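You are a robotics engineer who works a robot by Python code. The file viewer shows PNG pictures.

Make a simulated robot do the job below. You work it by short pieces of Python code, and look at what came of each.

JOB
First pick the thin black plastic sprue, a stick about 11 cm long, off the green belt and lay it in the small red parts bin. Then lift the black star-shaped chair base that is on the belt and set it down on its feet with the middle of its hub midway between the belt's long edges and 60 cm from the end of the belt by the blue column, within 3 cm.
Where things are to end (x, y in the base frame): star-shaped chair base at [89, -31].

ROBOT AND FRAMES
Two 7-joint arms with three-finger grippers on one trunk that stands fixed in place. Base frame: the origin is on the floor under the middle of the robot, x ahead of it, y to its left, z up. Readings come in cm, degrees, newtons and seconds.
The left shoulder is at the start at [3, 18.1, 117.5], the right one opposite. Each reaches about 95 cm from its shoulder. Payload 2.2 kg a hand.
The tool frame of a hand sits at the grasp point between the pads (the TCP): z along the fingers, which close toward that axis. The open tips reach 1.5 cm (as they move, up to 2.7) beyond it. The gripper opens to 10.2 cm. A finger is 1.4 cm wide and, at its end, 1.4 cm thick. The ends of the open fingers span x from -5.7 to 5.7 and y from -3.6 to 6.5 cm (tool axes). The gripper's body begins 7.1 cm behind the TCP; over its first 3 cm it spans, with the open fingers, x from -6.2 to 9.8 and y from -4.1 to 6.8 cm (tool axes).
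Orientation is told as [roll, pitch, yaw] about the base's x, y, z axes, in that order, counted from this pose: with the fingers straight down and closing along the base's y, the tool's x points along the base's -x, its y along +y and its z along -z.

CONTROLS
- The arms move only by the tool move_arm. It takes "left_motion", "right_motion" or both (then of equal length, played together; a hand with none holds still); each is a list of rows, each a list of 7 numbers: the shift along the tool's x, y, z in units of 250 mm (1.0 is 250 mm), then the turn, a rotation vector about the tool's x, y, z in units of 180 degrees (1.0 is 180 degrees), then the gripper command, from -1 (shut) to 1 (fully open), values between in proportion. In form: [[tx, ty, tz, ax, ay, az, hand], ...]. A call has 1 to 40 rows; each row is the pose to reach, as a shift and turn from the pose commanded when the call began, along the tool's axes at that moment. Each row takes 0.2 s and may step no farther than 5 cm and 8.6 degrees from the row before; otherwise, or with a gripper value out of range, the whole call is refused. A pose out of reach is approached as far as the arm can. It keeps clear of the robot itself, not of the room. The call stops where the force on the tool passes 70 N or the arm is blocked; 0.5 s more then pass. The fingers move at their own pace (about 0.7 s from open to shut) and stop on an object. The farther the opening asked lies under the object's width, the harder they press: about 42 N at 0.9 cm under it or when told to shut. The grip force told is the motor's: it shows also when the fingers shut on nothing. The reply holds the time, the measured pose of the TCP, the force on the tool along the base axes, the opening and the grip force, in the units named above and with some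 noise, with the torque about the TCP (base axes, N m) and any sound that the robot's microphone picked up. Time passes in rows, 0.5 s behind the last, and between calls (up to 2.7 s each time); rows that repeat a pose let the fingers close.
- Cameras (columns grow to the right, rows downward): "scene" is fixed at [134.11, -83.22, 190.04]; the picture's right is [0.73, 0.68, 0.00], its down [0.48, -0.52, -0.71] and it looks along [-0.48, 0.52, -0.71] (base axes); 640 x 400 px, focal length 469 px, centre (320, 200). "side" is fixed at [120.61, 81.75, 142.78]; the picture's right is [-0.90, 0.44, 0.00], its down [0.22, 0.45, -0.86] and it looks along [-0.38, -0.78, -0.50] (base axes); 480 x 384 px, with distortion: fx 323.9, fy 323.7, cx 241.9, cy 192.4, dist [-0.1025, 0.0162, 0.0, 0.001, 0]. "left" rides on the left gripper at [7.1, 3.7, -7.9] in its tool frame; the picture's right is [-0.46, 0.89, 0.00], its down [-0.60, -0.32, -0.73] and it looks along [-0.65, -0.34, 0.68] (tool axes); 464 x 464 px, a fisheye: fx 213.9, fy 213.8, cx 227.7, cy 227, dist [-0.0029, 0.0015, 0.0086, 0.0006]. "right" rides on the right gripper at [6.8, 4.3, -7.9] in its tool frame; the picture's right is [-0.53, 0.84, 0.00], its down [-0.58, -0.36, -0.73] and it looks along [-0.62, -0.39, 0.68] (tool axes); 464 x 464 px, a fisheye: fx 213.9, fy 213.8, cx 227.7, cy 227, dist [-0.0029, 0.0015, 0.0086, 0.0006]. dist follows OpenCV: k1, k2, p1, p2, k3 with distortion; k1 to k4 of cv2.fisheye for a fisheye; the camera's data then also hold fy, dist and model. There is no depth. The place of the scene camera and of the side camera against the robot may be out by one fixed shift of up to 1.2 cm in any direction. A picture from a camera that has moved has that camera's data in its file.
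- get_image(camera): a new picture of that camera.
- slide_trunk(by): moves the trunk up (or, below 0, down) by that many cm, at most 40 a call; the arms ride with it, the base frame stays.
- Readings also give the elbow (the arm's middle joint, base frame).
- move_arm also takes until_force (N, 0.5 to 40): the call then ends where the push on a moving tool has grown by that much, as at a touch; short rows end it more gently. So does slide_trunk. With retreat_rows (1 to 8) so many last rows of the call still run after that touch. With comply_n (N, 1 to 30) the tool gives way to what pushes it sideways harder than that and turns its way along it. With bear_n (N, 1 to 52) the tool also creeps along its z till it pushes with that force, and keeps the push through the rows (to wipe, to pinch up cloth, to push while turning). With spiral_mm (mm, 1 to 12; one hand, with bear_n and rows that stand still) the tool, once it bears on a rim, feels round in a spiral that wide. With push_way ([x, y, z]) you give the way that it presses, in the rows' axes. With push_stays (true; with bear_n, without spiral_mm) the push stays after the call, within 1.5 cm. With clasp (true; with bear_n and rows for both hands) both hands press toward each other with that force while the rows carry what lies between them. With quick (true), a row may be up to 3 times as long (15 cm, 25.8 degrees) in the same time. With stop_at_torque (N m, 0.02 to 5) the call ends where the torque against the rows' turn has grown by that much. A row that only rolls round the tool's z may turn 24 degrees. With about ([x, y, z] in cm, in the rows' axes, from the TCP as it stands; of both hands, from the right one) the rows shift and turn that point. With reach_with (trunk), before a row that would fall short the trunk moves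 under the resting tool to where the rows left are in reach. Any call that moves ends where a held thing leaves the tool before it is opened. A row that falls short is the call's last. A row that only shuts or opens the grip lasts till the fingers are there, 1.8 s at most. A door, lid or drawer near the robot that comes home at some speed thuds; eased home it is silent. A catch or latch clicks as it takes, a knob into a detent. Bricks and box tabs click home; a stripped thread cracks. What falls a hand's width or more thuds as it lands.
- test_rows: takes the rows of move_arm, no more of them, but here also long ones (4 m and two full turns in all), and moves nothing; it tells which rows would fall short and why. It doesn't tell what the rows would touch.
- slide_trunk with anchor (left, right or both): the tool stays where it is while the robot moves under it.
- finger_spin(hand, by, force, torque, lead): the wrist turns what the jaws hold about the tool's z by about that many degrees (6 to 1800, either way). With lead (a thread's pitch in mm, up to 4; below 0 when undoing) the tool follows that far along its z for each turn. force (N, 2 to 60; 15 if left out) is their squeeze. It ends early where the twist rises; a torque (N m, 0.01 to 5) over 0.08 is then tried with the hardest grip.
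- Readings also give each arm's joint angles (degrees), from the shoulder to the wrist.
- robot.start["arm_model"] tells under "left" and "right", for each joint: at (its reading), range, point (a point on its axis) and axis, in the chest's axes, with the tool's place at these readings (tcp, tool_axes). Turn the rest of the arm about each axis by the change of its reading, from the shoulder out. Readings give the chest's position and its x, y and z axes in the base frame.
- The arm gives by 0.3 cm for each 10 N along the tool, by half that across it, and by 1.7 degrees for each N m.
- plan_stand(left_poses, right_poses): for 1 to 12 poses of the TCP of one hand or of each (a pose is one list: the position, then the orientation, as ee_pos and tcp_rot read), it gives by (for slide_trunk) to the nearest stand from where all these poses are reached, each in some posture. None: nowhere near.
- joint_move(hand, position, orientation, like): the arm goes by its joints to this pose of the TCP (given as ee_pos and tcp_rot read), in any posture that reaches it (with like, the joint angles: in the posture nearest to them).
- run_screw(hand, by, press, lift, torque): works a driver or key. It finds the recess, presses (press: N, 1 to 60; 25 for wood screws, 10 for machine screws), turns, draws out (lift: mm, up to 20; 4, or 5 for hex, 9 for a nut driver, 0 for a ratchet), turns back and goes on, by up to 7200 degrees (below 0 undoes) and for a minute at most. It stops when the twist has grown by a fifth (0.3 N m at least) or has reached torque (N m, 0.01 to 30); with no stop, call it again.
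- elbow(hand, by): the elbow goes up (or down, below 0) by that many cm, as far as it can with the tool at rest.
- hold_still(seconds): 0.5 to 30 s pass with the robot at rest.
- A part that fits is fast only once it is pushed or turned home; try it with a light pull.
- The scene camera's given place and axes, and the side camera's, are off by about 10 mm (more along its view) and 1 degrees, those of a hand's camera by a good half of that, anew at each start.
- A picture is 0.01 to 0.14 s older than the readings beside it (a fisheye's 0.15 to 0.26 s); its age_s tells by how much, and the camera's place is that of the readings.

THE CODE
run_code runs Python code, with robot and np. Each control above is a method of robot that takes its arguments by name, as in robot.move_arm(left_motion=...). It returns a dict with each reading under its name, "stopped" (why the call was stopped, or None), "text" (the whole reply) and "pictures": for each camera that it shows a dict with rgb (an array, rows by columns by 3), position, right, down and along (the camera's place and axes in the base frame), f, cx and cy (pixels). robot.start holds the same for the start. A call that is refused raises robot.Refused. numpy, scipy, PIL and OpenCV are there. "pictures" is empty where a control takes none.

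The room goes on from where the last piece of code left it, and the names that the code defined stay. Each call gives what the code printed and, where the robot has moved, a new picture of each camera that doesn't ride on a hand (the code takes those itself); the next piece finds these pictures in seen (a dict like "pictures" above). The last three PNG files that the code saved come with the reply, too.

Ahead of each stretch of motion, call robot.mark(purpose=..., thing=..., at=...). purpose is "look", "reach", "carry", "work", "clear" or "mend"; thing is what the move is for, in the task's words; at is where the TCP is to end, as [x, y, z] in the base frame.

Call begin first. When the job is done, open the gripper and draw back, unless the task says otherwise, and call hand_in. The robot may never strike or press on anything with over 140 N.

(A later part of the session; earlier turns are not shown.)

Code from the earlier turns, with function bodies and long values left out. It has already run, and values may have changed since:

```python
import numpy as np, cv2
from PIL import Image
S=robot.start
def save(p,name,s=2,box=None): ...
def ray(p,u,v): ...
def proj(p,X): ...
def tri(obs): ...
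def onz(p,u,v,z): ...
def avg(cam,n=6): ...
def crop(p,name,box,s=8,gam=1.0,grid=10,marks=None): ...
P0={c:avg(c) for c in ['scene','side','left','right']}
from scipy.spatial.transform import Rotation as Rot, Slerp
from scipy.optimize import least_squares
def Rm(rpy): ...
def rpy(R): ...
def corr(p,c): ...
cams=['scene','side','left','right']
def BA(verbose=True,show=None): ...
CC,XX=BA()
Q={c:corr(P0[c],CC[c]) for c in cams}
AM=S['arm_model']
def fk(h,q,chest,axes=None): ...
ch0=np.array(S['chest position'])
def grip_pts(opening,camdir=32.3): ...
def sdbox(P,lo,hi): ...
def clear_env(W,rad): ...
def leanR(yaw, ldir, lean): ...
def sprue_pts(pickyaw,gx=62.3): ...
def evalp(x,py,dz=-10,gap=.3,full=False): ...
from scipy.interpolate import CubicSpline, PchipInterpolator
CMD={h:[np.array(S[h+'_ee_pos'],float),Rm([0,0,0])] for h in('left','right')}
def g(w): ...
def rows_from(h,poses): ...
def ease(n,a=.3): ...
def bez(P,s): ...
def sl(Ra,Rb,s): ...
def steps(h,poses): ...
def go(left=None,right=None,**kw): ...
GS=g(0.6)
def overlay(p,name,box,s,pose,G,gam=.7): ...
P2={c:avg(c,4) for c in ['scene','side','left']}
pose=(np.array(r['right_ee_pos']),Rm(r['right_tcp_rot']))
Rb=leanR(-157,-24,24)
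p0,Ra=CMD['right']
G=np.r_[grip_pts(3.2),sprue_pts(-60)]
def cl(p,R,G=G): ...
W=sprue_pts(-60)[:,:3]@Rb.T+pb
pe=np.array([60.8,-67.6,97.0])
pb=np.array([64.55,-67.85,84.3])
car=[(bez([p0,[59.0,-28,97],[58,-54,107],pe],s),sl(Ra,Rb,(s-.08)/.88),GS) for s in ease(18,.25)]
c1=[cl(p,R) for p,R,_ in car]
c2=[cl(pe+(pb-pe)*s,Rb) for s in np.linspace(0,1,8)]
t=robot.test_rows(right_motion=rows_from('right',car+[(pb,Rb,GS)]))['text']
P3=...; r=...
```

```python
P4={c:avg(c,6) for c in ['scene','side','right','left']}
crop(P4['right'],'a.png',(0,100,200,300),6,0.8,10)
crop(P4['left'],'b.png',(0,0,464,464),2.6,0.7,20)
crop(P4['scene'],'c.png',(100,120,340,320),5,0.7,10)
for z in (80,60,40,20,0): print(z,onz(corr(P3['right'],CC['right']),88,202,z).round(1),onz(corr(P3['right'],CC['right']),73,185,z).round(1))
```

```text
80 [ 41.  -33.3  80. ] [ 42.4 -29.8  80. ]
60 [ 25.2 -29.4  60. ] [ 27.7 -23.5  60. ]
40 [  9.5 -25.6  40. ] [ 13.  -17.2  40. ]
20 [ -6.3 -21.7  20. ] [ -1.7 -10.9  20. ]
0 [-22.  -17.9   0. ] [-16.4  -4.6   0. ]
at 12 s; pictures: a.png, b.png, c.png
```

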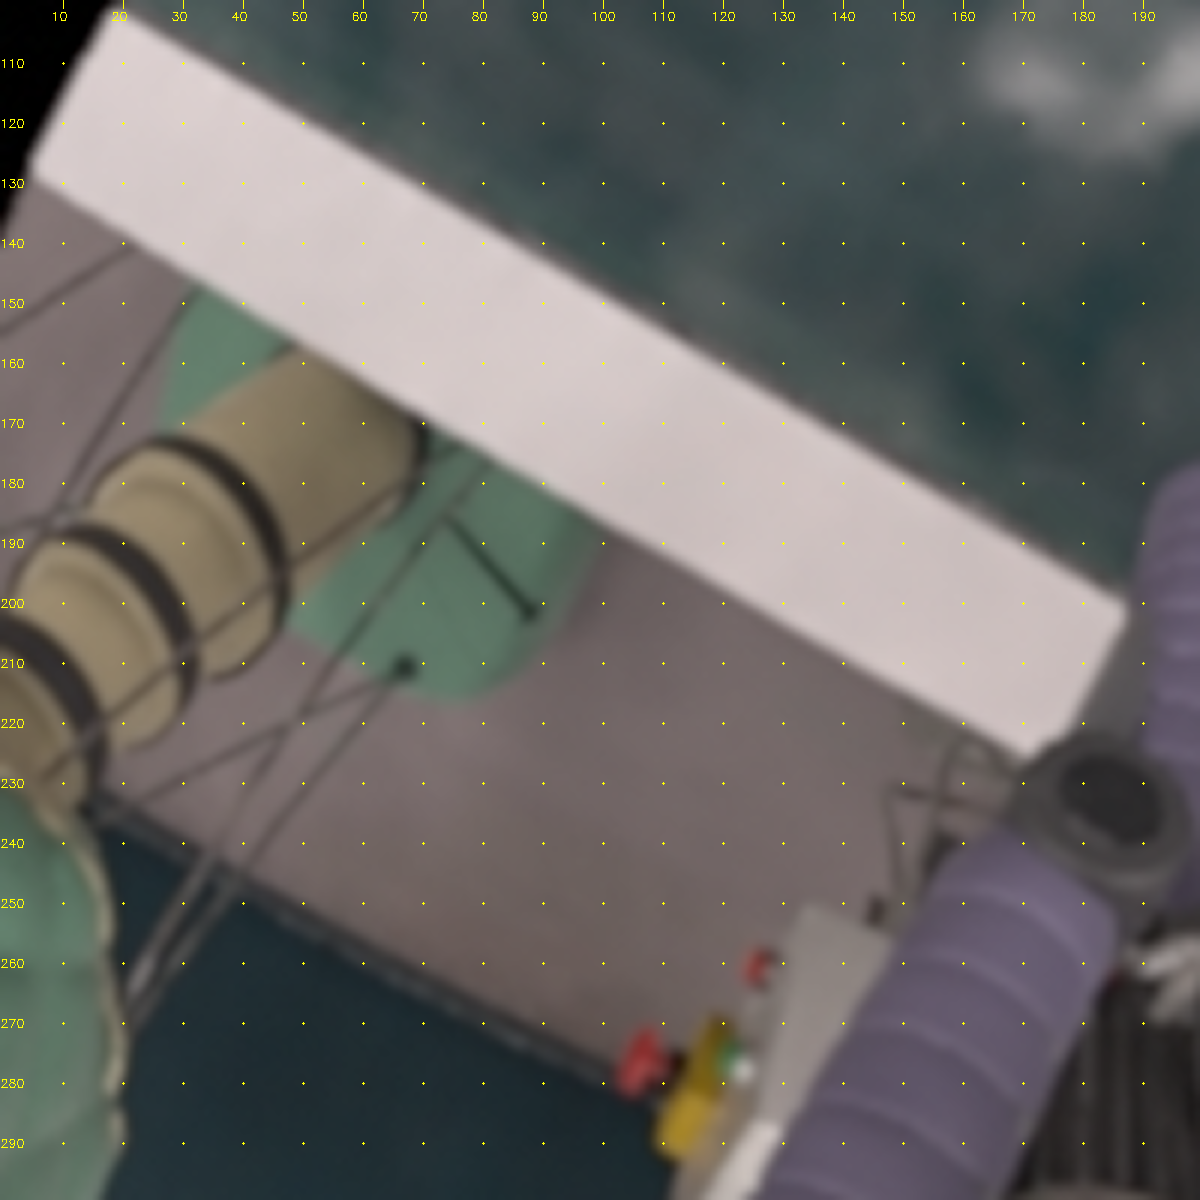

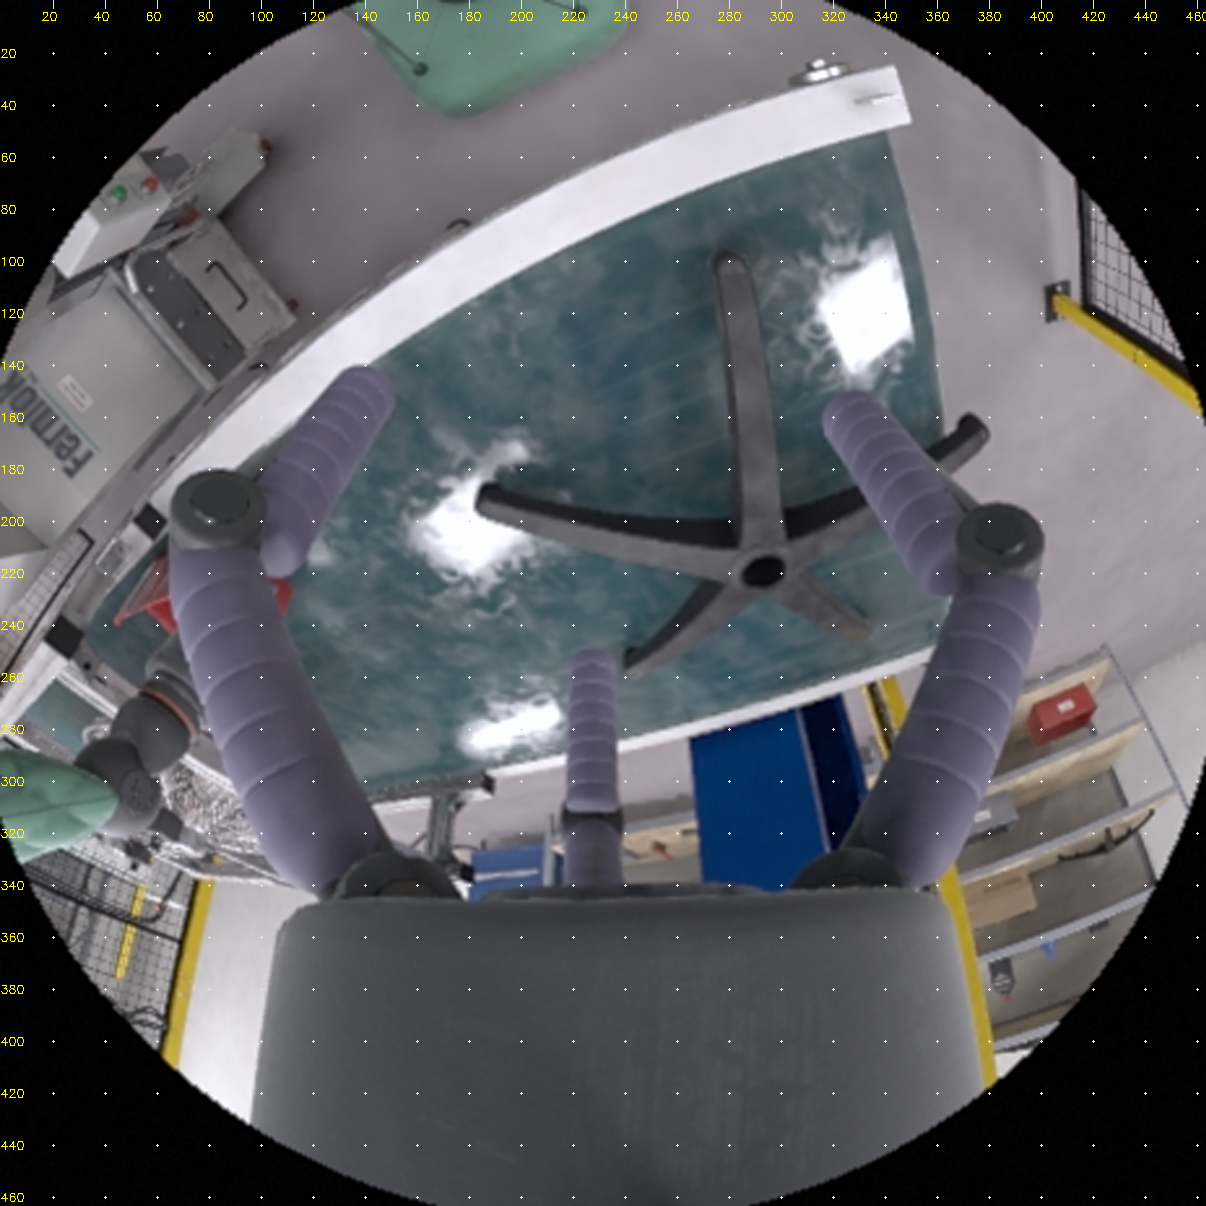

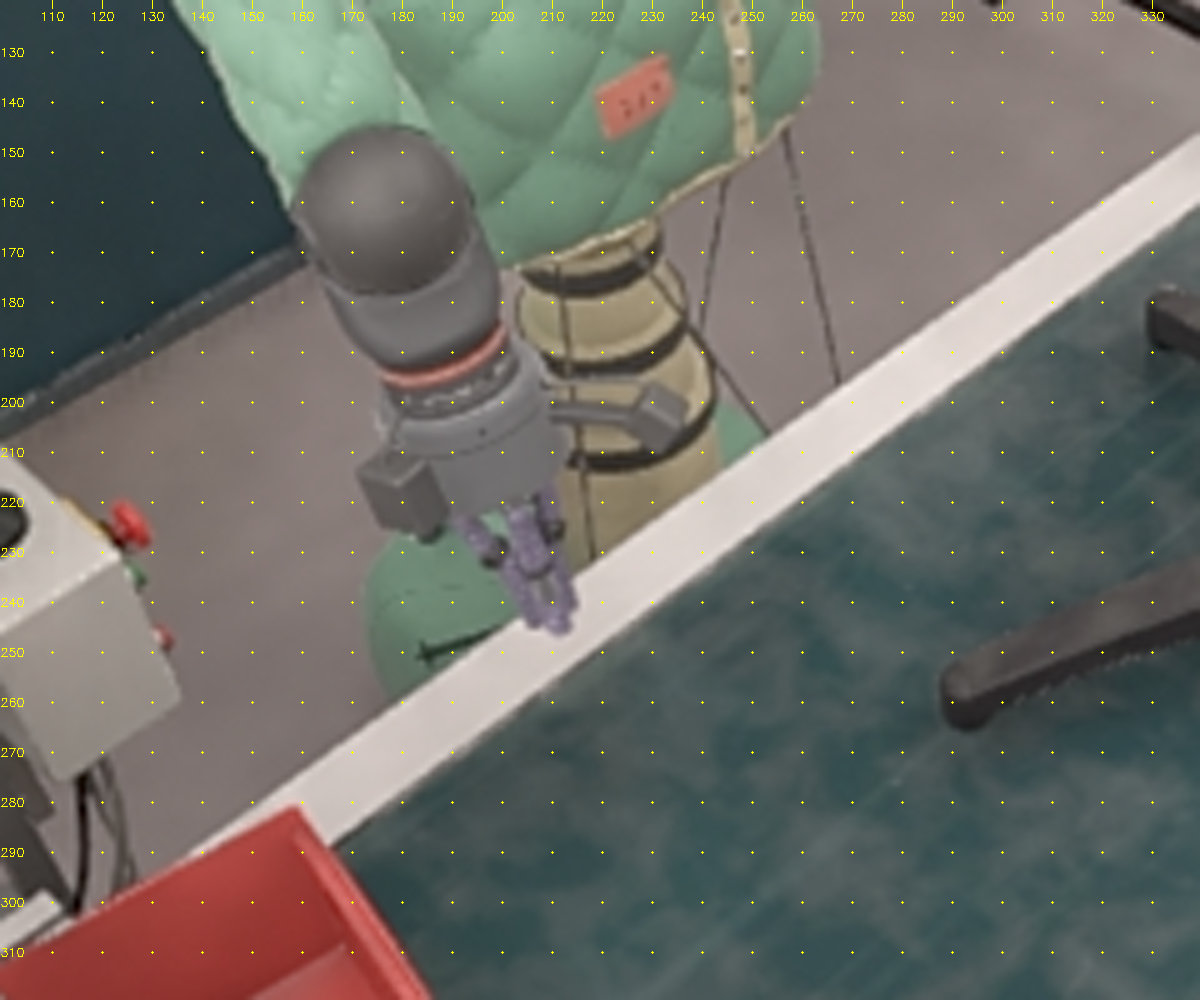

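```python
Q4={c:corr(P4[c],CC[c]) for c in cams}
h=tri([(Q4['scene'],184.7,250.3),(Q4['right'],88,202)]); print(h)
for z in (18,19,20,21,22,23,24,26): 
    t=onz(Q4['right'],73,184.5,z); print(z,t.round(1),np.linalg.norm(t-h[0]).round(1),proj(Q4['scene'],t).round(1))
print('ball',tri([(Q['scene'],185.3,225.7),(Q4['right'],67,210.7)]))
crop(P4['scene'],'a.png',(165,220,225,270),16,0.7,5)
crop(P4['side'],'b.png',(300,220,440,345),8,0.7,10,marks=[h[0]])
for rp in([0,0,0],[20,0,0],[30,0,0],[0,20,0]):
    try: print(rp,robot.plan_stand(right_poses=[[-2,-18,24,*rp]]))
    except Exception as e: print(e)
```

```text
(array([ -6.83234119, -21.74053937,  19.92636934]), [0.4, 0.4])
18 [ -2.9 -10.2  18. ] 12.3 [210.8 243.7]
19 [ -2.2 -10.5  19. ] 12.2 [210.9 243.6]
20 [ -1.4 -10.8  20. ] 12.2 [211.  243.4]
21 [ -0.7 -11.2  21. ] 12.3 [211.1 243.2]
22 [  0.  -11.5  22. ] 12.5 [211.2 243. ]
23 [  0.8 -11.8  23. ] 12.9 [211.3 242.8]
24 [  1.5 -12.1  24. ] 13.4 [211.4 242.5]
26 [  3.  -12.7  26. ] 14.6 [211.6 242.1]
ball (array([-24.30645364, -10.00775697,  14.34977726]), [0.51, 0.51])
[0, 0, 0] {'stopped': None, 'text': 'by: -20.0', 'by': -20.0, 'pictures': {}}
[20, 0, 0] {'stopped': None, 'text': 'by: -20.0', 'by': -20.0, 'pictures': {}}
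[30, 0, 0] {'stopped': None, 'text': 'by: -20.0', 'by': -20.0, 'pictures': {}}
[0, 20, 0] {'stopped': None, 'text': 'by: -20.0', 'by': -20.0, 'pictures': {}}
at 12 s; pictures: scene, side, a.png, b.png
```

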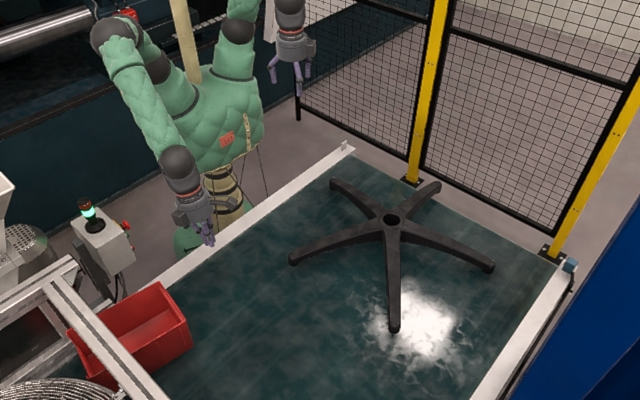

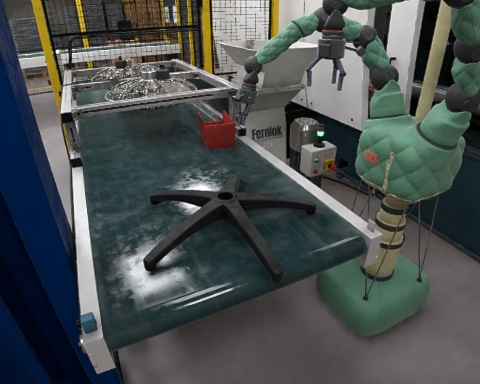

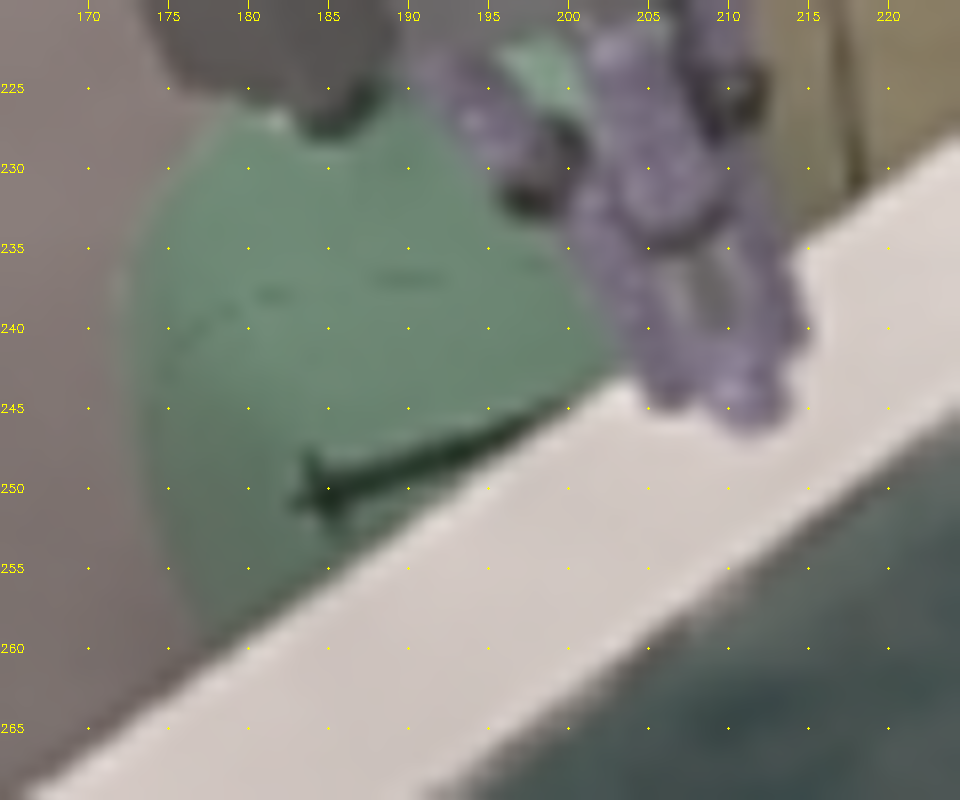

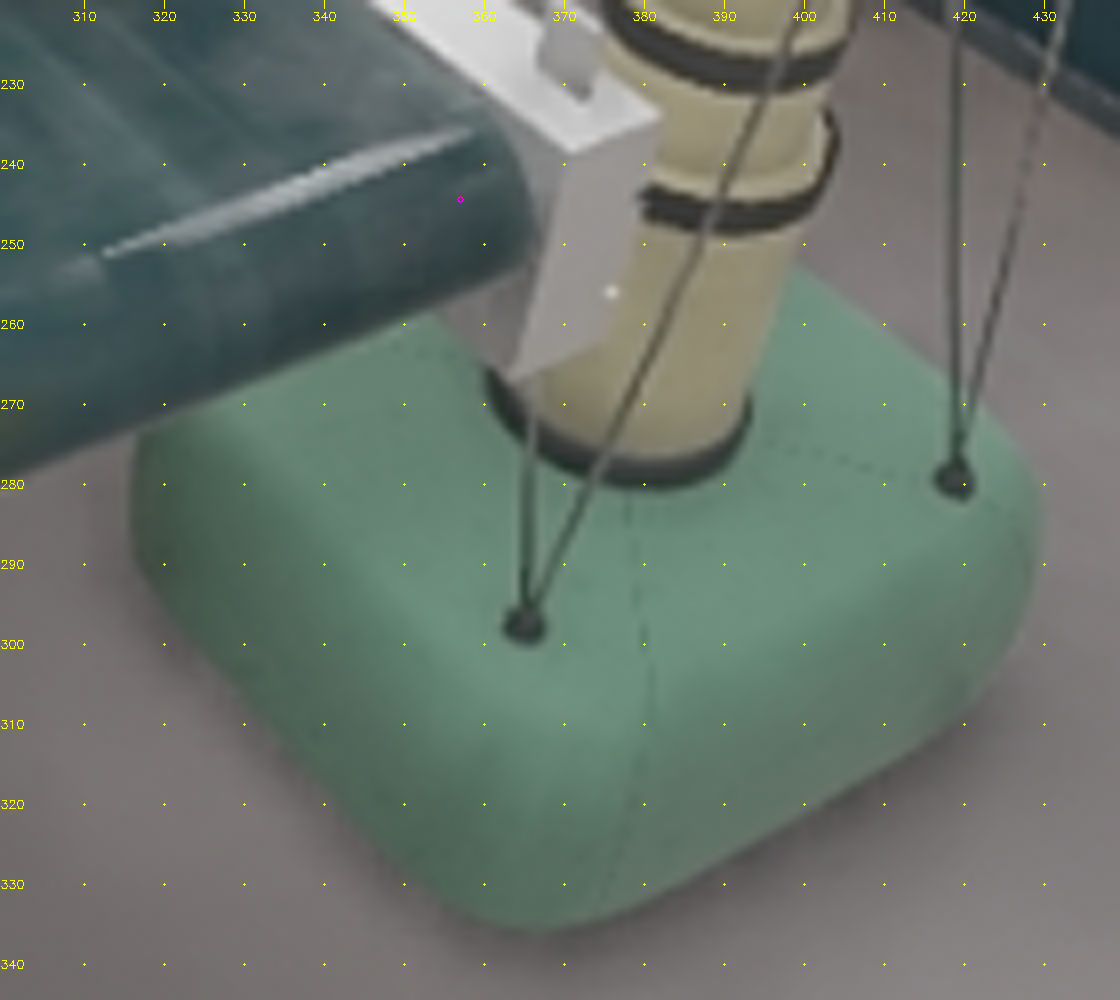

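```python
robot.mark(purpose='mend',thing='black plastic sprue',at=CMD['right'][0].tolist())
r=robot.hold_still(seconds=0.5); print(r['text'])
P5={c:avg(c,6) for c in ['scene','side','right','left']}
crop(P5['right'],'a.png',(0,100,200,300),6,0.8,10)
crop(P5['scene'],'b.png',(100,120,340,320),5,0.7,10)
```

```text
clock: 12.2
left_ee_pos: [49.48, -0.77, 122.31]
left_tcp_rot: [0.0, 0.1, -0.1]
left_wrist_force: [-1.1, -0.4, 0.5]
left_mean force: [0.07, 0.01, -0.13]
left_ft_torque: [0.01, -0.02, -0.01]
left_width: 10.0
left_finger_force: 0.1
left_joint angles: [-30.5, 25.0, 5.4, 84.9, -17.8, 75.7, 36.5]
left_elbow: [20.75, 18.9, 150.59]
right_ee_pos: [59.15, -43.39, 99.24]
right_tcp_rot: [12.5, 4.4, -107.6]
right_wrist_force: [0.0, 0.8, 0.6]
right_mean force: [-0.3, -0.06, 0.45]
right_ft_torque: [0.0, 0.01, -0.01]
right_width: 0.34
right_finger_force: 0.0
right_joint angles: [23.8, 21.6, 26.9, 71.9, -18.7, 40.5, 94.2]
right_elbow: [24.59, -36.2, 139.56]
trunk travel left (down, up): [-25.9, 28.1]
chest position: [0.27, -0.1, 117.36]
chest axes: [[1.0, -0.0001, -0.0032], [0.0001, 1.0, 0.0014], [0.0032, -0.0014, 1.0]]
at 12 s; pictures: scene, side, a.png, b.png
```

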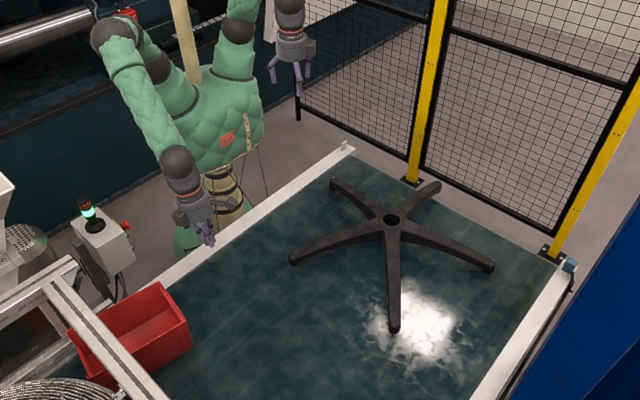

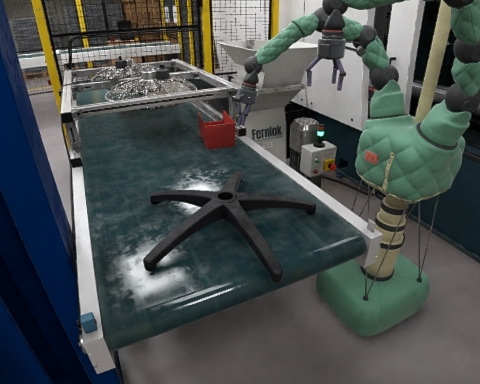

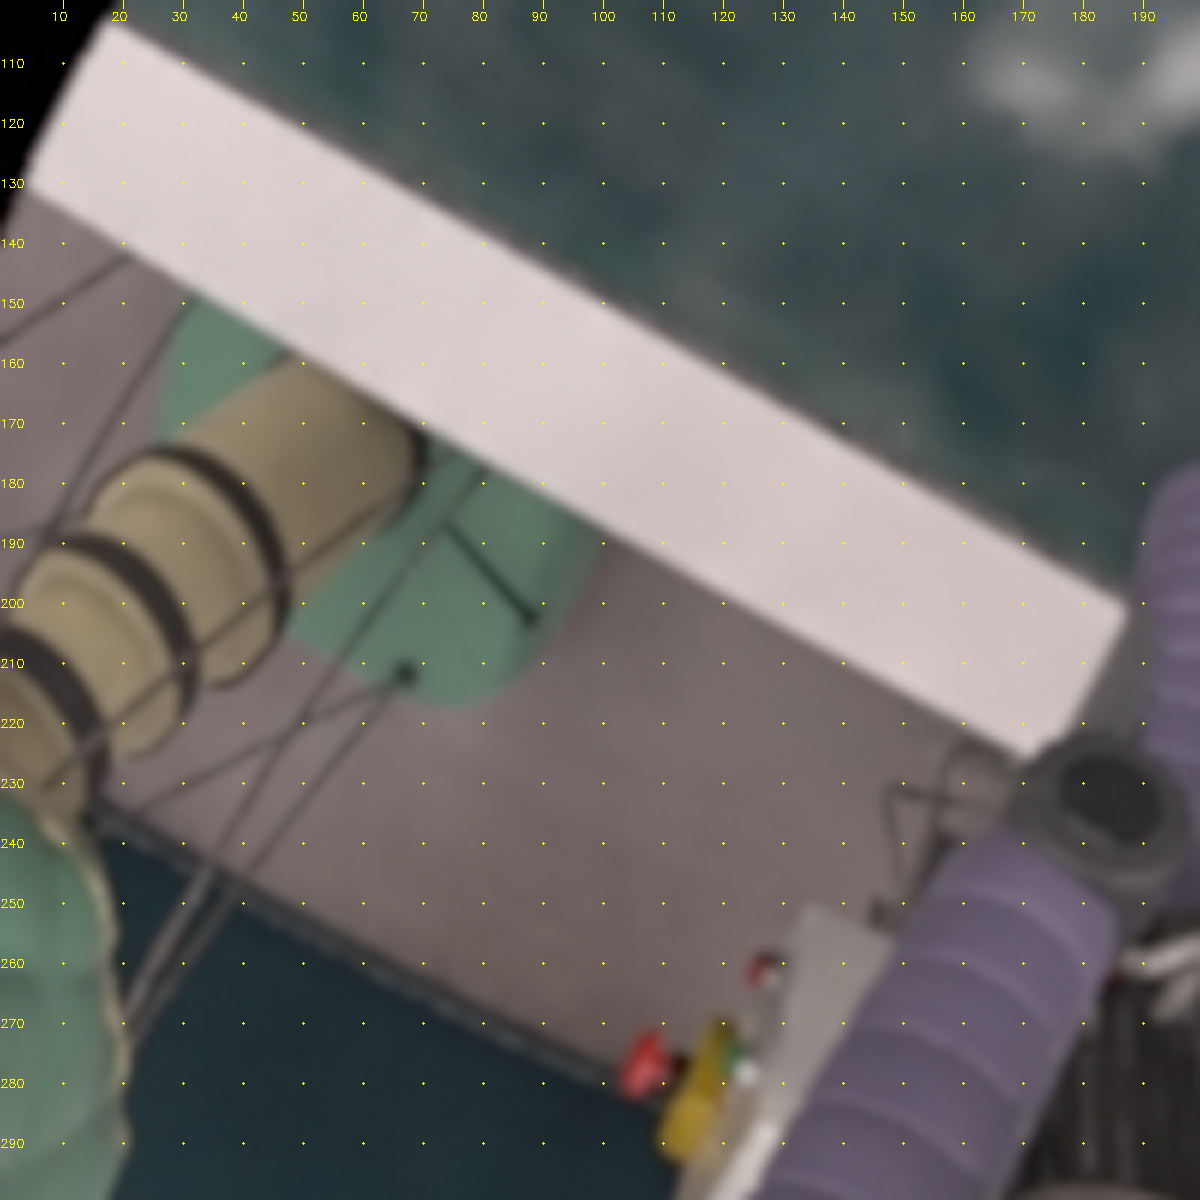

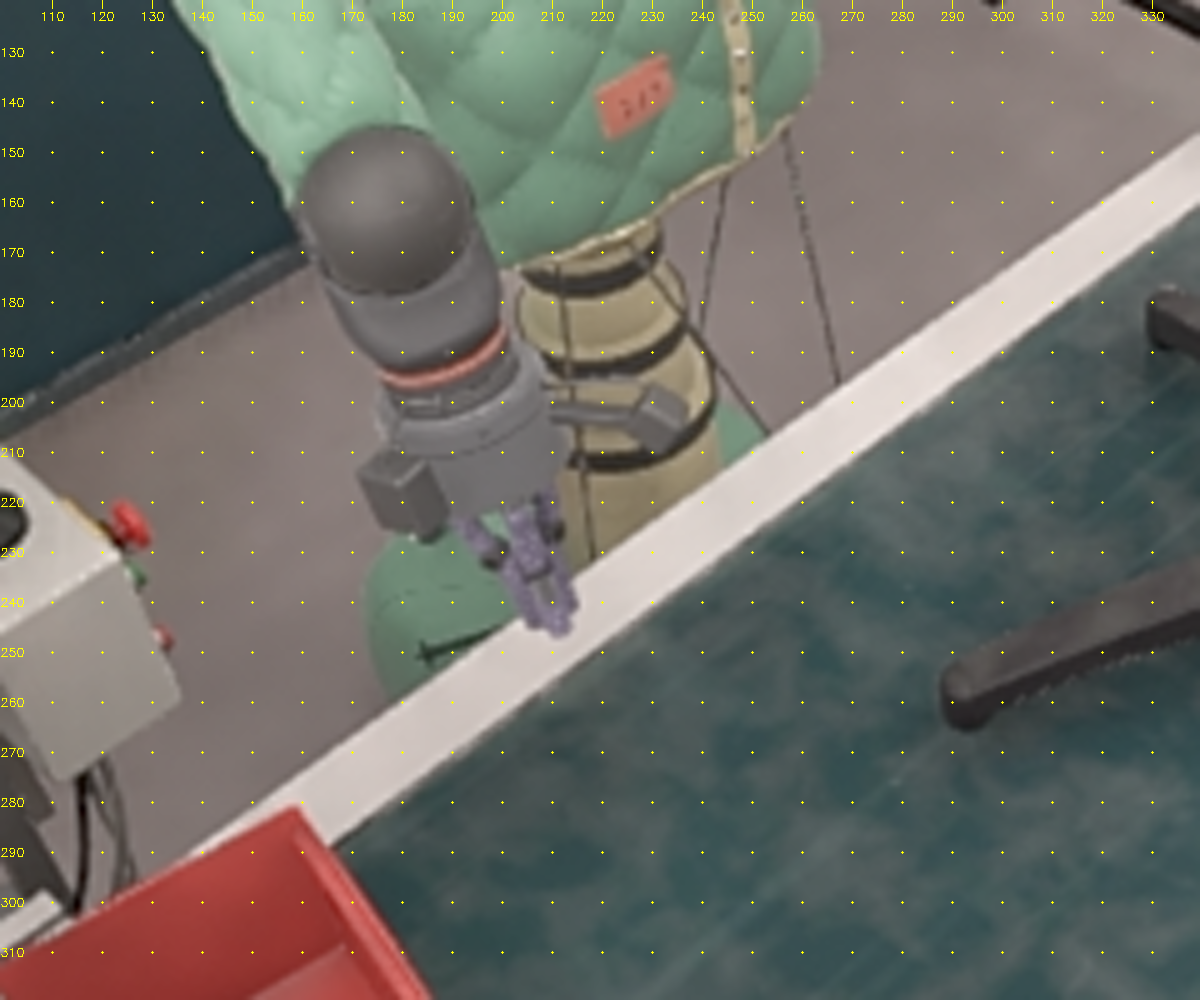

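```python
Q5={c:corr(P5[c],CC[c]) for c in cams}
print('head',tri([(Q5['scene'],184.7,250.3),(Q5['right'],87.7,202.5)]),'ball',tri([(Q['scene'],185.3,225.7),(Q5['right'],67,211.7)]))
print('estop',tri([(Q['scene'],126.5,224),(Q['side'],332.5,166.5),(Q5['right'],106,277)]))
print('box corner',tri([(Q['scene'],96.5,206),(Q['side'],336.5,146.5)]))
print('ball FR',onz(Q['left'],161,25.7,20.3),'ball BL',onz(Q['side'],418.7,279.3,20.3),'ball BR',onz(Q['scene'],185.3,225.7,20.3),onz(Q5['right'],67,211.7,20.3))
for z in (20,22,24,26): print(z,onz(Q5['scene'],184.7,250.3,z).round(1),onz(Q5['right'],87.7,202.5,z).round(1),onz(Q5['right'],73.5,186,z).round(1))
for z in(34,30,28,26,24,23,22,21,20,18):
    out=[]
    for pos in([-5,-19],[-6,-21]):
        for rp in([0,0,-110],[15,0,-110]):
            out.append(robot.plan_stand(right_poses=[[*pos,z,*rp]])['by'])
    print(z,out)
crop(P0['right'],'a.png',(0,0,330,240),4,0.7,10)
crop(P0['side'],'b.png',(210,30,370,200),7,0.7,10)
```

```text
head (array([ -5.01620853, -22.66029067,  22.47862145]), [0.16, 0.16]) ball (array([-18.03443548, -12.94160653,  21.60103945]), [0.3, 0.3])
estop (array([  1.74360251, -44.01387212,  62.76797754]), [0.11, 0.06, 0.14])
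box corner (array([ -4.16160768, -49.20650781,  72.05039691]), [0.08, 0.08])
ball FR [ 14.71497886 -16.85305764  20.3       ] ball BL [-14.03420262  16.49694074  20.3       ] ball BR [-19.61267945 -12.26793925  20.3       ] [-18.83798357 -12.66460687  20.3       ]
20 [ -7.3 -21.8  20. ] [ -6.8 -22.2  20. ] [ -2.1 -11.9  20. ]
22 [ -5.6 -22.5  22. ] [ -5.2 -22.6  22. ] [ -0.7 -12.5  22. ]
24 [ -4.  -23.2  24. ] [ -3.6 -22.9  24. ] [  0.8 -13.1  24. ]
26 [ -2.3 -23.9  26. ] [ -2.  -23.3  26. ] [  2.3 -13.7  26. ]
34 [-10.0, -10.0, -10.0, -10.0]
30 [-10.0, -10.0, -10.0, -10.0]
28 [-10.0, -10.0, -10.0, -10.0]
26 [-20.0, -10.0, -20.0, -20.0]
24 [-20.0, -20.0, -20.0, -20.0]
23 [-20.0, -20.0, -20.0, -20.0]
22 [None, None, None, None]
21 [None, None, None, None]
20 [None, None, None, None]
18 [None, None, None, None]
at 12 s; pictures: scene, side, a.png, b.png
```

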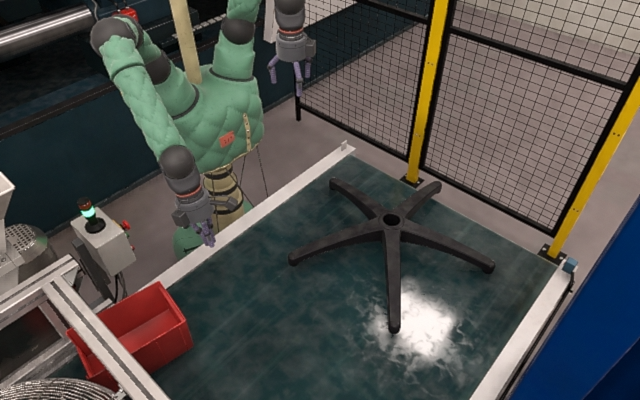

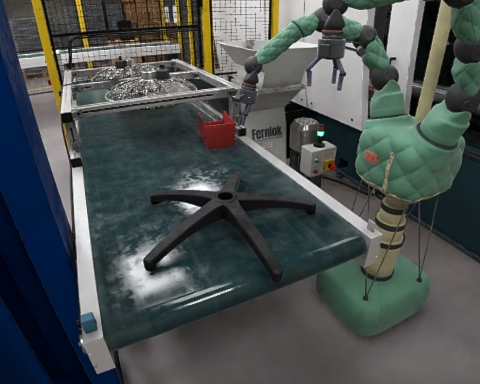

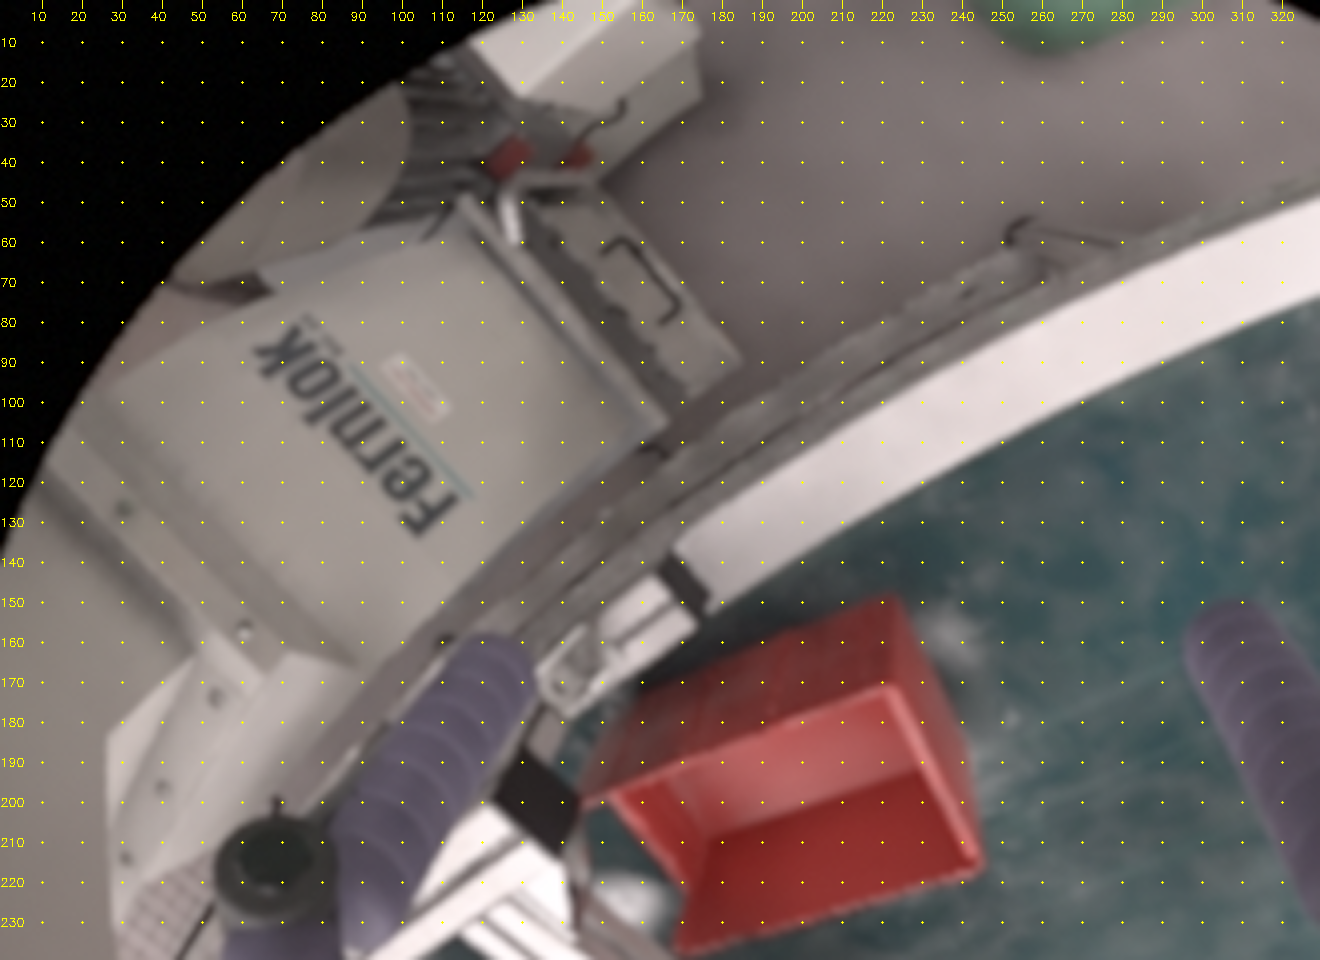

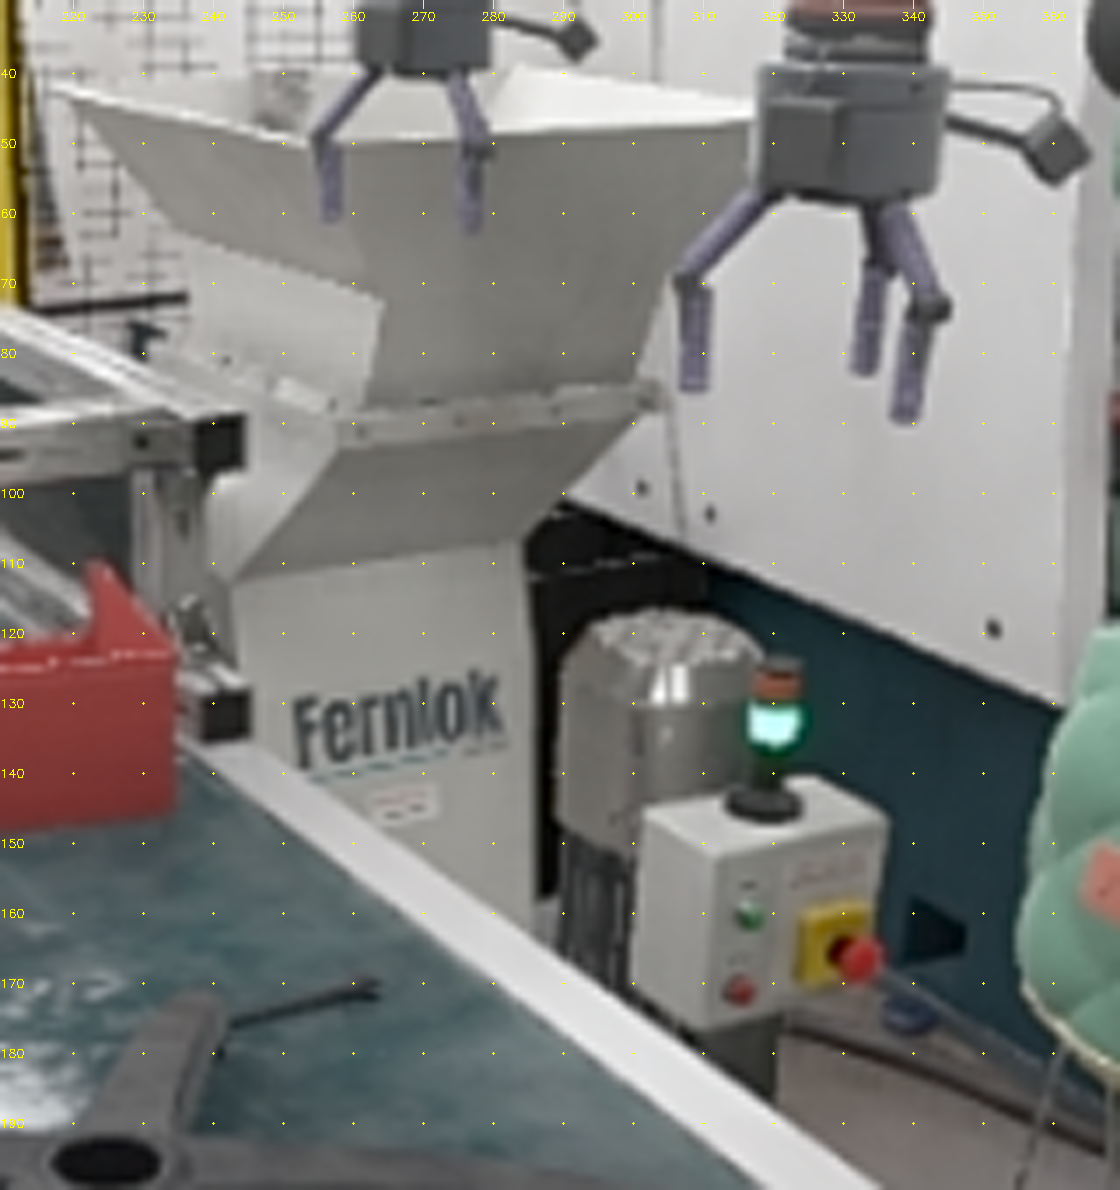

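```python
def ik(h,p,R,chest,q0,j2=None):
    rg=np.array(AM[h]['range'])
    def res(q):
        a,b,_=fk(h,q,chest); e=np.r_[a-p,Rot.from_matrix(R.T@b).as_rotvec()*30]
        return np.r_[e,(q[1]-j2)*.02 if j2 is not None else 0,(q-q0)*.0005]
    s=least_squares(res,np.clip(q0,rg[:,0]+.1,rg[:,1]-.1),bounds=(rg[:,0],rg[:,1]))
    return s.x,np.linalg.norm(s.fun[:6])
def arm_pts(J):
    P=[];rr=[]
    for a,b,ra,rb in[(1,2,6,5.5),(2,3,5.5,5.3),(3,4,5.3,4.8),(4,5,4.8,4.5)]:
        for s in np.linspace(0,1,8): P.append(J[a]+(J[b]-J[a])*s); rr.append(ra+(rb-ra)*s)
    return np.array(P),np.array(rr)
def clear_room(W,rad):
    d=dict(box=sdbox(W,(-4.3,-59.4,56.4),(13.6,-49,72.1)),estop=sdbox(W,(-1.5,-49,59.5),(5,-43.2,66)),btn=sdbox(W,(9,-49,58.5),(12,-47,67.5)),beacon=sdbox(W,(2.5,-57,72),(7.5,-52,85.5)),
      post=sdbox(W,(-4.3,-66,0),(13.6,-57,60)),rail=sdbox(W,(43,-200,66),(135,29.5,80.7)),under=sdbox(W,(42,-200,0),(135,29.5,66)),gran=sdbox(W,(-30,-120,0),(42,-66,118)),mach=sdbox(W,(-100,-200,0),(-45,200,170)))
    return {k:float((v-rad).min()) for k,v in d.items()}
def armclear(h,q,chest):
    p,R,J=fk(h,q,chest); P,rr=arm_pts(J); Gp=grip_pts(4)
    c=clear_room(np.r_[P,Gp[:,:3]@R.T+p],np.r_[rr,Gp[:,3]]); k=sorted(c,key=c.get)[:2]; return [(i,round(c[i],1)) for i in k],J
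pg=np.array([-4.8,-18.5,22.7])
for dz in(-6,-8,-10,-12,-15,-20):
    for j2 in(118,110,100):
        ch=ch0+[0,0,dz]
        q,e=ik('right',pg,Rm([0,0,-115]),ch,np.array([110,j2,40,30,0,-10,0.]),j2)
        c,J=armclear('right',q,ch); print(dz,j2,q.round(0),round(e,2),c,'j3',J[2].round(0),'elb',J[3].round(0))
for z in(23.2,23,22.8,22.6,22.4,22.2): print(z,[robot.plan_stand(right_poses=[[x,y,z,0,0,-115]])['by'] for x,y in[(-3,-15),(-4,-17),(-4.8,-18.5),(-6,-21),(-7,-24),(-8,-27)]])
```

```text
-6 118 [109. 118.  33.  32. -17. -23.  22.] 0.0 [('estop', 11.2), ('box', 15.7)] j3 [ -2. -30.  98.] elb [ -4. -29.  79.]
-6 110 [109. 117.  44.  18. -21. -19.  26.] 0.01 [('estop', 12.8), ('box', 17.9)] j3 [ -2. -30.  98.] elb [ -3. -26.  79.]
-6 100 [109. 117.  44.  18. -21. -19.  27.] 0.02 [('estop', 12.8), ('box', 17.9)] j3 [ -2. -30.  98.] elb [ -3. -26.  79.]
-8 118 [110. 118.  20.  53. -13. -31.  18.] 0.0 [('estop', 8.4), ('box', 11.7)] j3 [ -2. -30.  96.] elb [ -6. -33.  77.]
-8 110 [110. 110.  47.  25. -17. -23.  23.] 0.0 [('estop', 11.3), ('box', 15.9)] j3 [ -3. -32.  98.] elb [ -4. -28.  79.]
-8 100 [110. 110.  53.  18. -19. -20.  25.] 0.01 [('estop', 12.2), ('box', 17.1)] j3 [ -3. -32.  98.] elb [ -4. -27.  79.]
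-10 118 [110. 118.  12.  66. -12. -35.  16.] 0.0 [('estop', 6.8), ('box', 9.2)] j3 [ -3. -30.  94.] elb [ -7. -35.  76.]
-10 110 [110. 110.  32.  51. -13. -32.  17.] 0.0 [('estop', 8.1), ('box', 11.1)] j3 [ -3. -32.  96.] elb [ -6. -33.  77.]
-10 100 [110. 103.  60.  18. -19. -22.  23.] 0.0 [('estop', 11.7), ('box', 16.4)] j3 [ -3. -33.  97.] elb [ -4. -28.  79.]
-12 118 [111. 118.   6.  76. -11. -39.  14.] 0.0 [('estop', 5.7), ('box', 7.4)] j3 [ -3. -30.  92.] elb [ -8. -37.  75.]
-12 110 [111. 110.  23.  64. -12. -36.  15.] 0.0 [('estop', 6.4), ('box', 8.5)] j3 [ -3. -32.  94.] elb [ -7. -36.  76.]
-12 100 [111. 100.  51.  39. -14. -29.  18.] 0.0 [('estop', 8.8), ('box', 12.2)] j3 [ -3. -33.  96.] elb [ -6. -32.  77.]
-15 118 [112. 118.  -3.  89. -11. -43.  12.] 0.0 [('estop', 4.7), ('box', 5.6)] j3 [ -3. -30.  89.] elb [ -9. -39.  73.]
-15 110 [112. 110.  14.  79. -11. -42.  13.] 0.0 [('estop', 5.0), ('box', 6.1)] j3 [ -3. -31.  91.] elb [ -8. -39.  74.]
-15 100 [112. 100.  36.  63. -12. -38.  14.] 0.0 [('estop', 6.0), ('box', 7.8)] j3 [ -4. -33.  93.] elb [ -8. -37.  75.]
-20 118 [114. 118. -14. 107. -10. -49.   9.] 0.0 [('box', 4.4), ('estop', 4.4)] j3 [ -4. -30.  84.] elb [-11. -42.  71.]
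-20 110 [114. 110.   2.  99. -11. -49.   9.] 0.0 [('estop', 4.4), ('box', 4.4)] j3 [ -4. -31.  86.] elb [-10. -41.  71.]
-20 100 [114. 100.  22.  86. -11. -47.  10.] 0.0 [('estop', 4.6), ('box', 4.8)] j3 [ -4. -33.  89.] elb [-10. -41.  72.]
23.2 [-20.0, -20.0, -20.0, -20.0, -20.0, -20.0]
23 [-20.0, -20.0, -20.0, -20.0, -20.0, -20.0]
22.8 [-20.0, -20.0, -20.0, -20.0, -20.0, -20.0]
22.6 [None, None, None, None, None, -20.0]
22.4 [None, None, None, None, None, -20.0]
22.2 [None, None, None, None, None, -20.0]
at 12 s; pictures: scene, side
```

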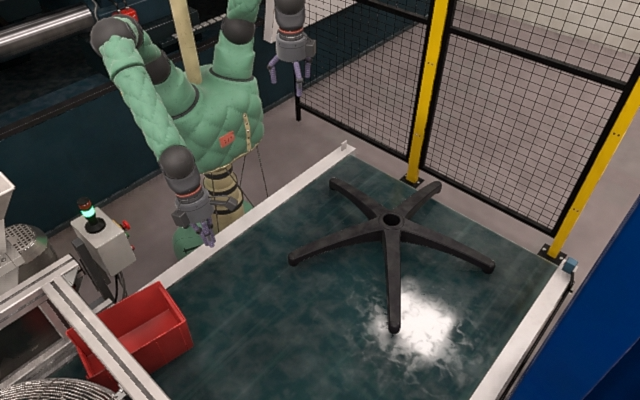

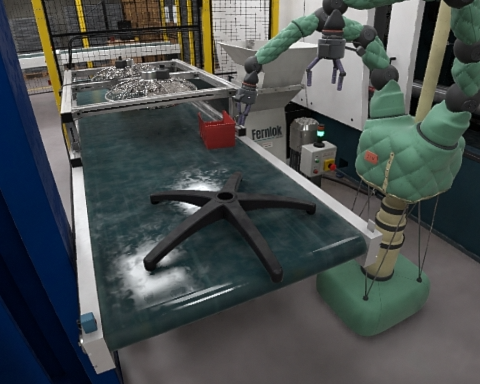

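```python
ch=np.array(r['chest position']); qn=np.array(r['right_joint angles'])
def ikplane(p,ch,q0,j2,lean=0):
    rg=np.array(AM['right']['range'])
    def res(q):
        a,b,J=fk('right',q,ch); n=np.cross(J[3]-J[2],J[5]-J[3]); n/=np.linalg.norm(n); hd=np.cross(n,[0,0,1]); hd/=np.linalg.norm(hd)
        return np.r_[a-p,q[4],(b[:,2]@hd-np.sin(np.radians(lean)))*30,(q[1]-j2)*.02,(q[6]-q0[6])]
    s=least_squares(res,q0,bounds=(rg[:,0],rg[:,1])); return s.x
W1=ikplane([34,-33,91],ch,np.array([40,20,60,100,0,15,88.]),20)
W2=ikplane([27,-29,62],ch,np.array([55,65,60,95,0,-25,82.]),65)
W3=ikplane([13,-28,43],ch,np.array([78,92,48,70,0,-30,78.]),92)
Rg=Rm([0,0,-175])
W4,e=ik('right',np.array([-5.5,-21,36.5]),Rg,ch,np.array([110,102,40,55,-10,-35,74.]),102)
Wq=np.array([qn,W1,W2,W3,W4]); print(Wq.round(0))
cs=CubicSpline([0,.27,.56,.81,1],Wq,bc_type='natural')
dn=[]; off=CMD['right'][0]-fk('right',qn,ch)[0]
for s in ease(34,.15):
    q=cs(s); p,R,J=fk('right',q,ch); R=Rot.from_matrix(R).as_matrix(); p=p+off*(1-s)
    dn.append((p,R,g(.6+3.4*min(1,s/.3)))); print(p.round(0),rpy(R).round(0),q.round(0),armclear('right',q,ch)[0],J[3].round(0))
print(steps('right',dn))
print(robot.test_rows(right_motion=rows_from('right',dn))['text'])
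```

```text
[[ 24.  22.  27.  72. -19.  40.  94.]
 [ 37.  20.   4. 134.  -0.  10.  88.]
 [ 51.  65.  13. 116.  -0. -29.  82.]
 [ 74.  92.  19.  86.  -0. -36.  78.]
 [110. 102.  30.  63. -12. -35.  76.]]
[ 59. -43.  99.] [  12.    5. -108.] [ 24.  21.  26.  74. -18.  40.  94.] [('rail', 15.5), ('gran', 20.7)] [ 24. -36. 140.]
[ 57. -43.  99.] [  12.    6. -109.] [ 25.  21.  24.  78. -17.  38.  94.] [('rail', 15.1), ('gran', 20.1)] [ 23. -37. 141.]
[ 55. -42.  98.] [  10.    8. -110.] [ 26.  19.  22.  85. -15.  36.  93.] [('rail', 14.5), ('gran', 19.3)] [ 22. -37. 142.]
[ 51. -41.  98.] [   9.   10. -112.] [ 27.  18.  18.  94. -12.  33.  93.] [('rail', 13.8), ('gran', 18.7)] [ 21. -37. 143.]
[ 48. -39.  97.] [   7.   12. -114.] [ 29.  17.  15. 103. -10.  30.  92.] [('rail', 13.1), ('gran', 19.0)] [ 19. -37. 144.]
[ 45. -38.  96.] [   6.   14. -117.] [ 31.  16.  12. 111.  -7.  26.  91.] [('rail', 12.2), ('gran', 20.0)] [ 18. -38. 145.]
[ 41. -36.  95.] [   4.   15. -119.] [ 32.  16.   9. 119.  -5.  22.  90.] [('rail', 11.8), ('gran', 20.9)] [ 17. -38. 146.]
[ 39. -35.  94.] [   3.   16. -122.] [ 34.  17.   7. 126.  -3.  18.  89.] [('rail', 11.0), ('gran', 21.8)] [ 16. -38. 146.]
[ 36. -34.  92.] [   1.   16. -124.] [ 35.  18.   5. 131.  -1.  14.  89.] [('rail', 10.3), ('gran', 22.4)] [ 16. -38. 146.]
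[ 34. -33.  91.] [   1.   16. -126.] [ 37.  20.   4. 134.   0.  10.  88.] [('rail', 9.8), ('gran', 22.7)] [ 17. -39. 145.]
[ 33. -32.  89.] [   0.   16. -128.] [ 38.  23.   3. 136.   1.   5.  87.] [('rail', 9.2), ('under', 21.1)] [ 18. -40. 144.]
[ 32. -32.  86.] [  -0.   15. -129.] [ 40.  27.   4. 137.   1.  -0.  87.] [('rail', 8.7), ('under', 19.0)] [ 20. -42. 142.]
[ 31. -32.  83.] [  -0.   15. -130.] [ 41.  32.   5. 136.   1.  -5.  86.] [('rail', 8.8), ('under', 16.6)] [ 21. -43. 139.]
[ 31. -32.  80.] [  -0.   14. -131.] [ 43.  38.   6. 134.   1. -10.  85.] [('rail', 9.0), ('under', 14.0)] [ 23. -44. 135.]
[ 30. -31.  76.] [   0.   14. -131.] [ 44.  43.   7. 131.   1. -15.  84.] [('rail', 6.3), ('under', 11.7)] [ 24. -45. 132.]
[ 30. -31.  72.] [   1.   14. -132.] [ 46.  49.   9. 127.   1. -19.  84.] [('rail', 4.7), ('under', 10.2)] [ 25. -46. 127.]
[ 29. -30.  68.] [   1.   13. -132.] [ 47.  55.  10. 123.   0. -23.  83.] [('rail', 5.1), ('under', 10.2)] [ 26. -47. 123.]
[ 28. -30.  65.] [   2.   13. -133.] [ 49.  61.  12. 119.   0. -27.  82.] [('rail', 6.0), ('under', 9.6)] [ 26. -47. 119.]
[ 27. -29.  61.] [   2.   12. -135.] [ 51.  66.  13. 115.   0. -30.  82.] [('rail', 7.1), ('under', 7.9)] [ 26. -47. 115.]
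[ 26. -28.  58.] [   2.   12. -136.] [ 53.  71.  14. 110.   0. -32.  81.] [('under', 7.6), ('rail', 8.2)] [ 25. -47. 111.]
[ 24. -28.  55.] [   2.   11. -138.] [ 55.  75.  15. 106.   1. -34.  81.] [('under', 8.5), ('rail', 9.5)] [ 24. -47. 108.]
[ 23. -28.  52.] [   2.   10. -140.] [ 58.  79.  15. 103.   1. -35.  80.] [('under', 9.9), ('rail', 11.3)] [ 23. -47. 105.]
[ 21. -28.  50.] [   2.    9. -143.] [ 61.  83.  16.  99.   1. -36.  80.] [('under', 11.5), ('box', 12.6)] [ 21. -47. 103.]
[ 19. -28.  48.] [   2.    8. -145.] [ 64.  86.  16.  95.   1. -36.  79.] [('beacon', 10.4), ('box', 11.0)] [ 19. -46. 100.]
[ 17. -28.  46.] [   2.    7. -148.] [ 68.  89.  17.  91.   1. -36.  79.] [('beacon', 8.2), ('box', 9.6)] [ 16. -46.  98.]
[ 14. -28.  44.] [   1.    6. -152.] [ 72.  91.  18.  87.   0. -36.  78.] [('beacon', 6.1), ('box', 8.4)] [ 14. -46.  96.]
[ 11. -28.  42.] [   1.    5. -155.] [ 77.  93.  19.  83.  -1. -36.  78.] [('beacon', 4.4), ('estop', 7.6)] [ 10. -46.  95.]
[  8. -27.  40.] [   1.    4. -159.] [ 83.  95.  21.  79.  -2. -36.  77.] [('beacon', 4.1), ('estop', 6.5)] [  7. -45.  93.]
[  4. -26.  39.] [   0.    3. -163.] [ 89.  97.  23.  76.  -4. -35.  77.] [('beacon', 4.7), ('estop', 6.4)] [  3. -44.  92.]
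[  1. -25.  38.] [   0.    2. -166.] [ 96.  99.  25.  72.  -7. -35.  76.] [('beacon', 6.1), ('estop', 7.0)] [ -0. -42.  91.]
[ -2. -24.  37.] [  -0.    1. -170.] [102. 100.  27.  68.  -9. -35.  76.] [('estop', 8.0), ('beacon', 8.5)] [ -3. -41.  90.]
[ -4. -22.  37.] [  -0.    1. -173.] [106. 101.  29.  65. -11. -35.  76.] [('estop', 9.4), ('box', 10.3)] [ -6. -39.  90.]
[ -5. -21.  37.] [  -0.    0. -174.] [109. 102.  30.  64. -12. -35.  76.] [('estop', 10.5), ('box', 11.3)] [ -7. -38.  90.]
[ -5. -21.  36.] [   0.   -0. -175.] [110. 102.  30.  63. -12. -35.  76.] [('estop', 10.9), ('box', 11.7)] [ -7. -38.  90.]
(np.float64(3.97), np.float64(3.93))
every row is in reach
at 12 s; pictures: scene, side
```

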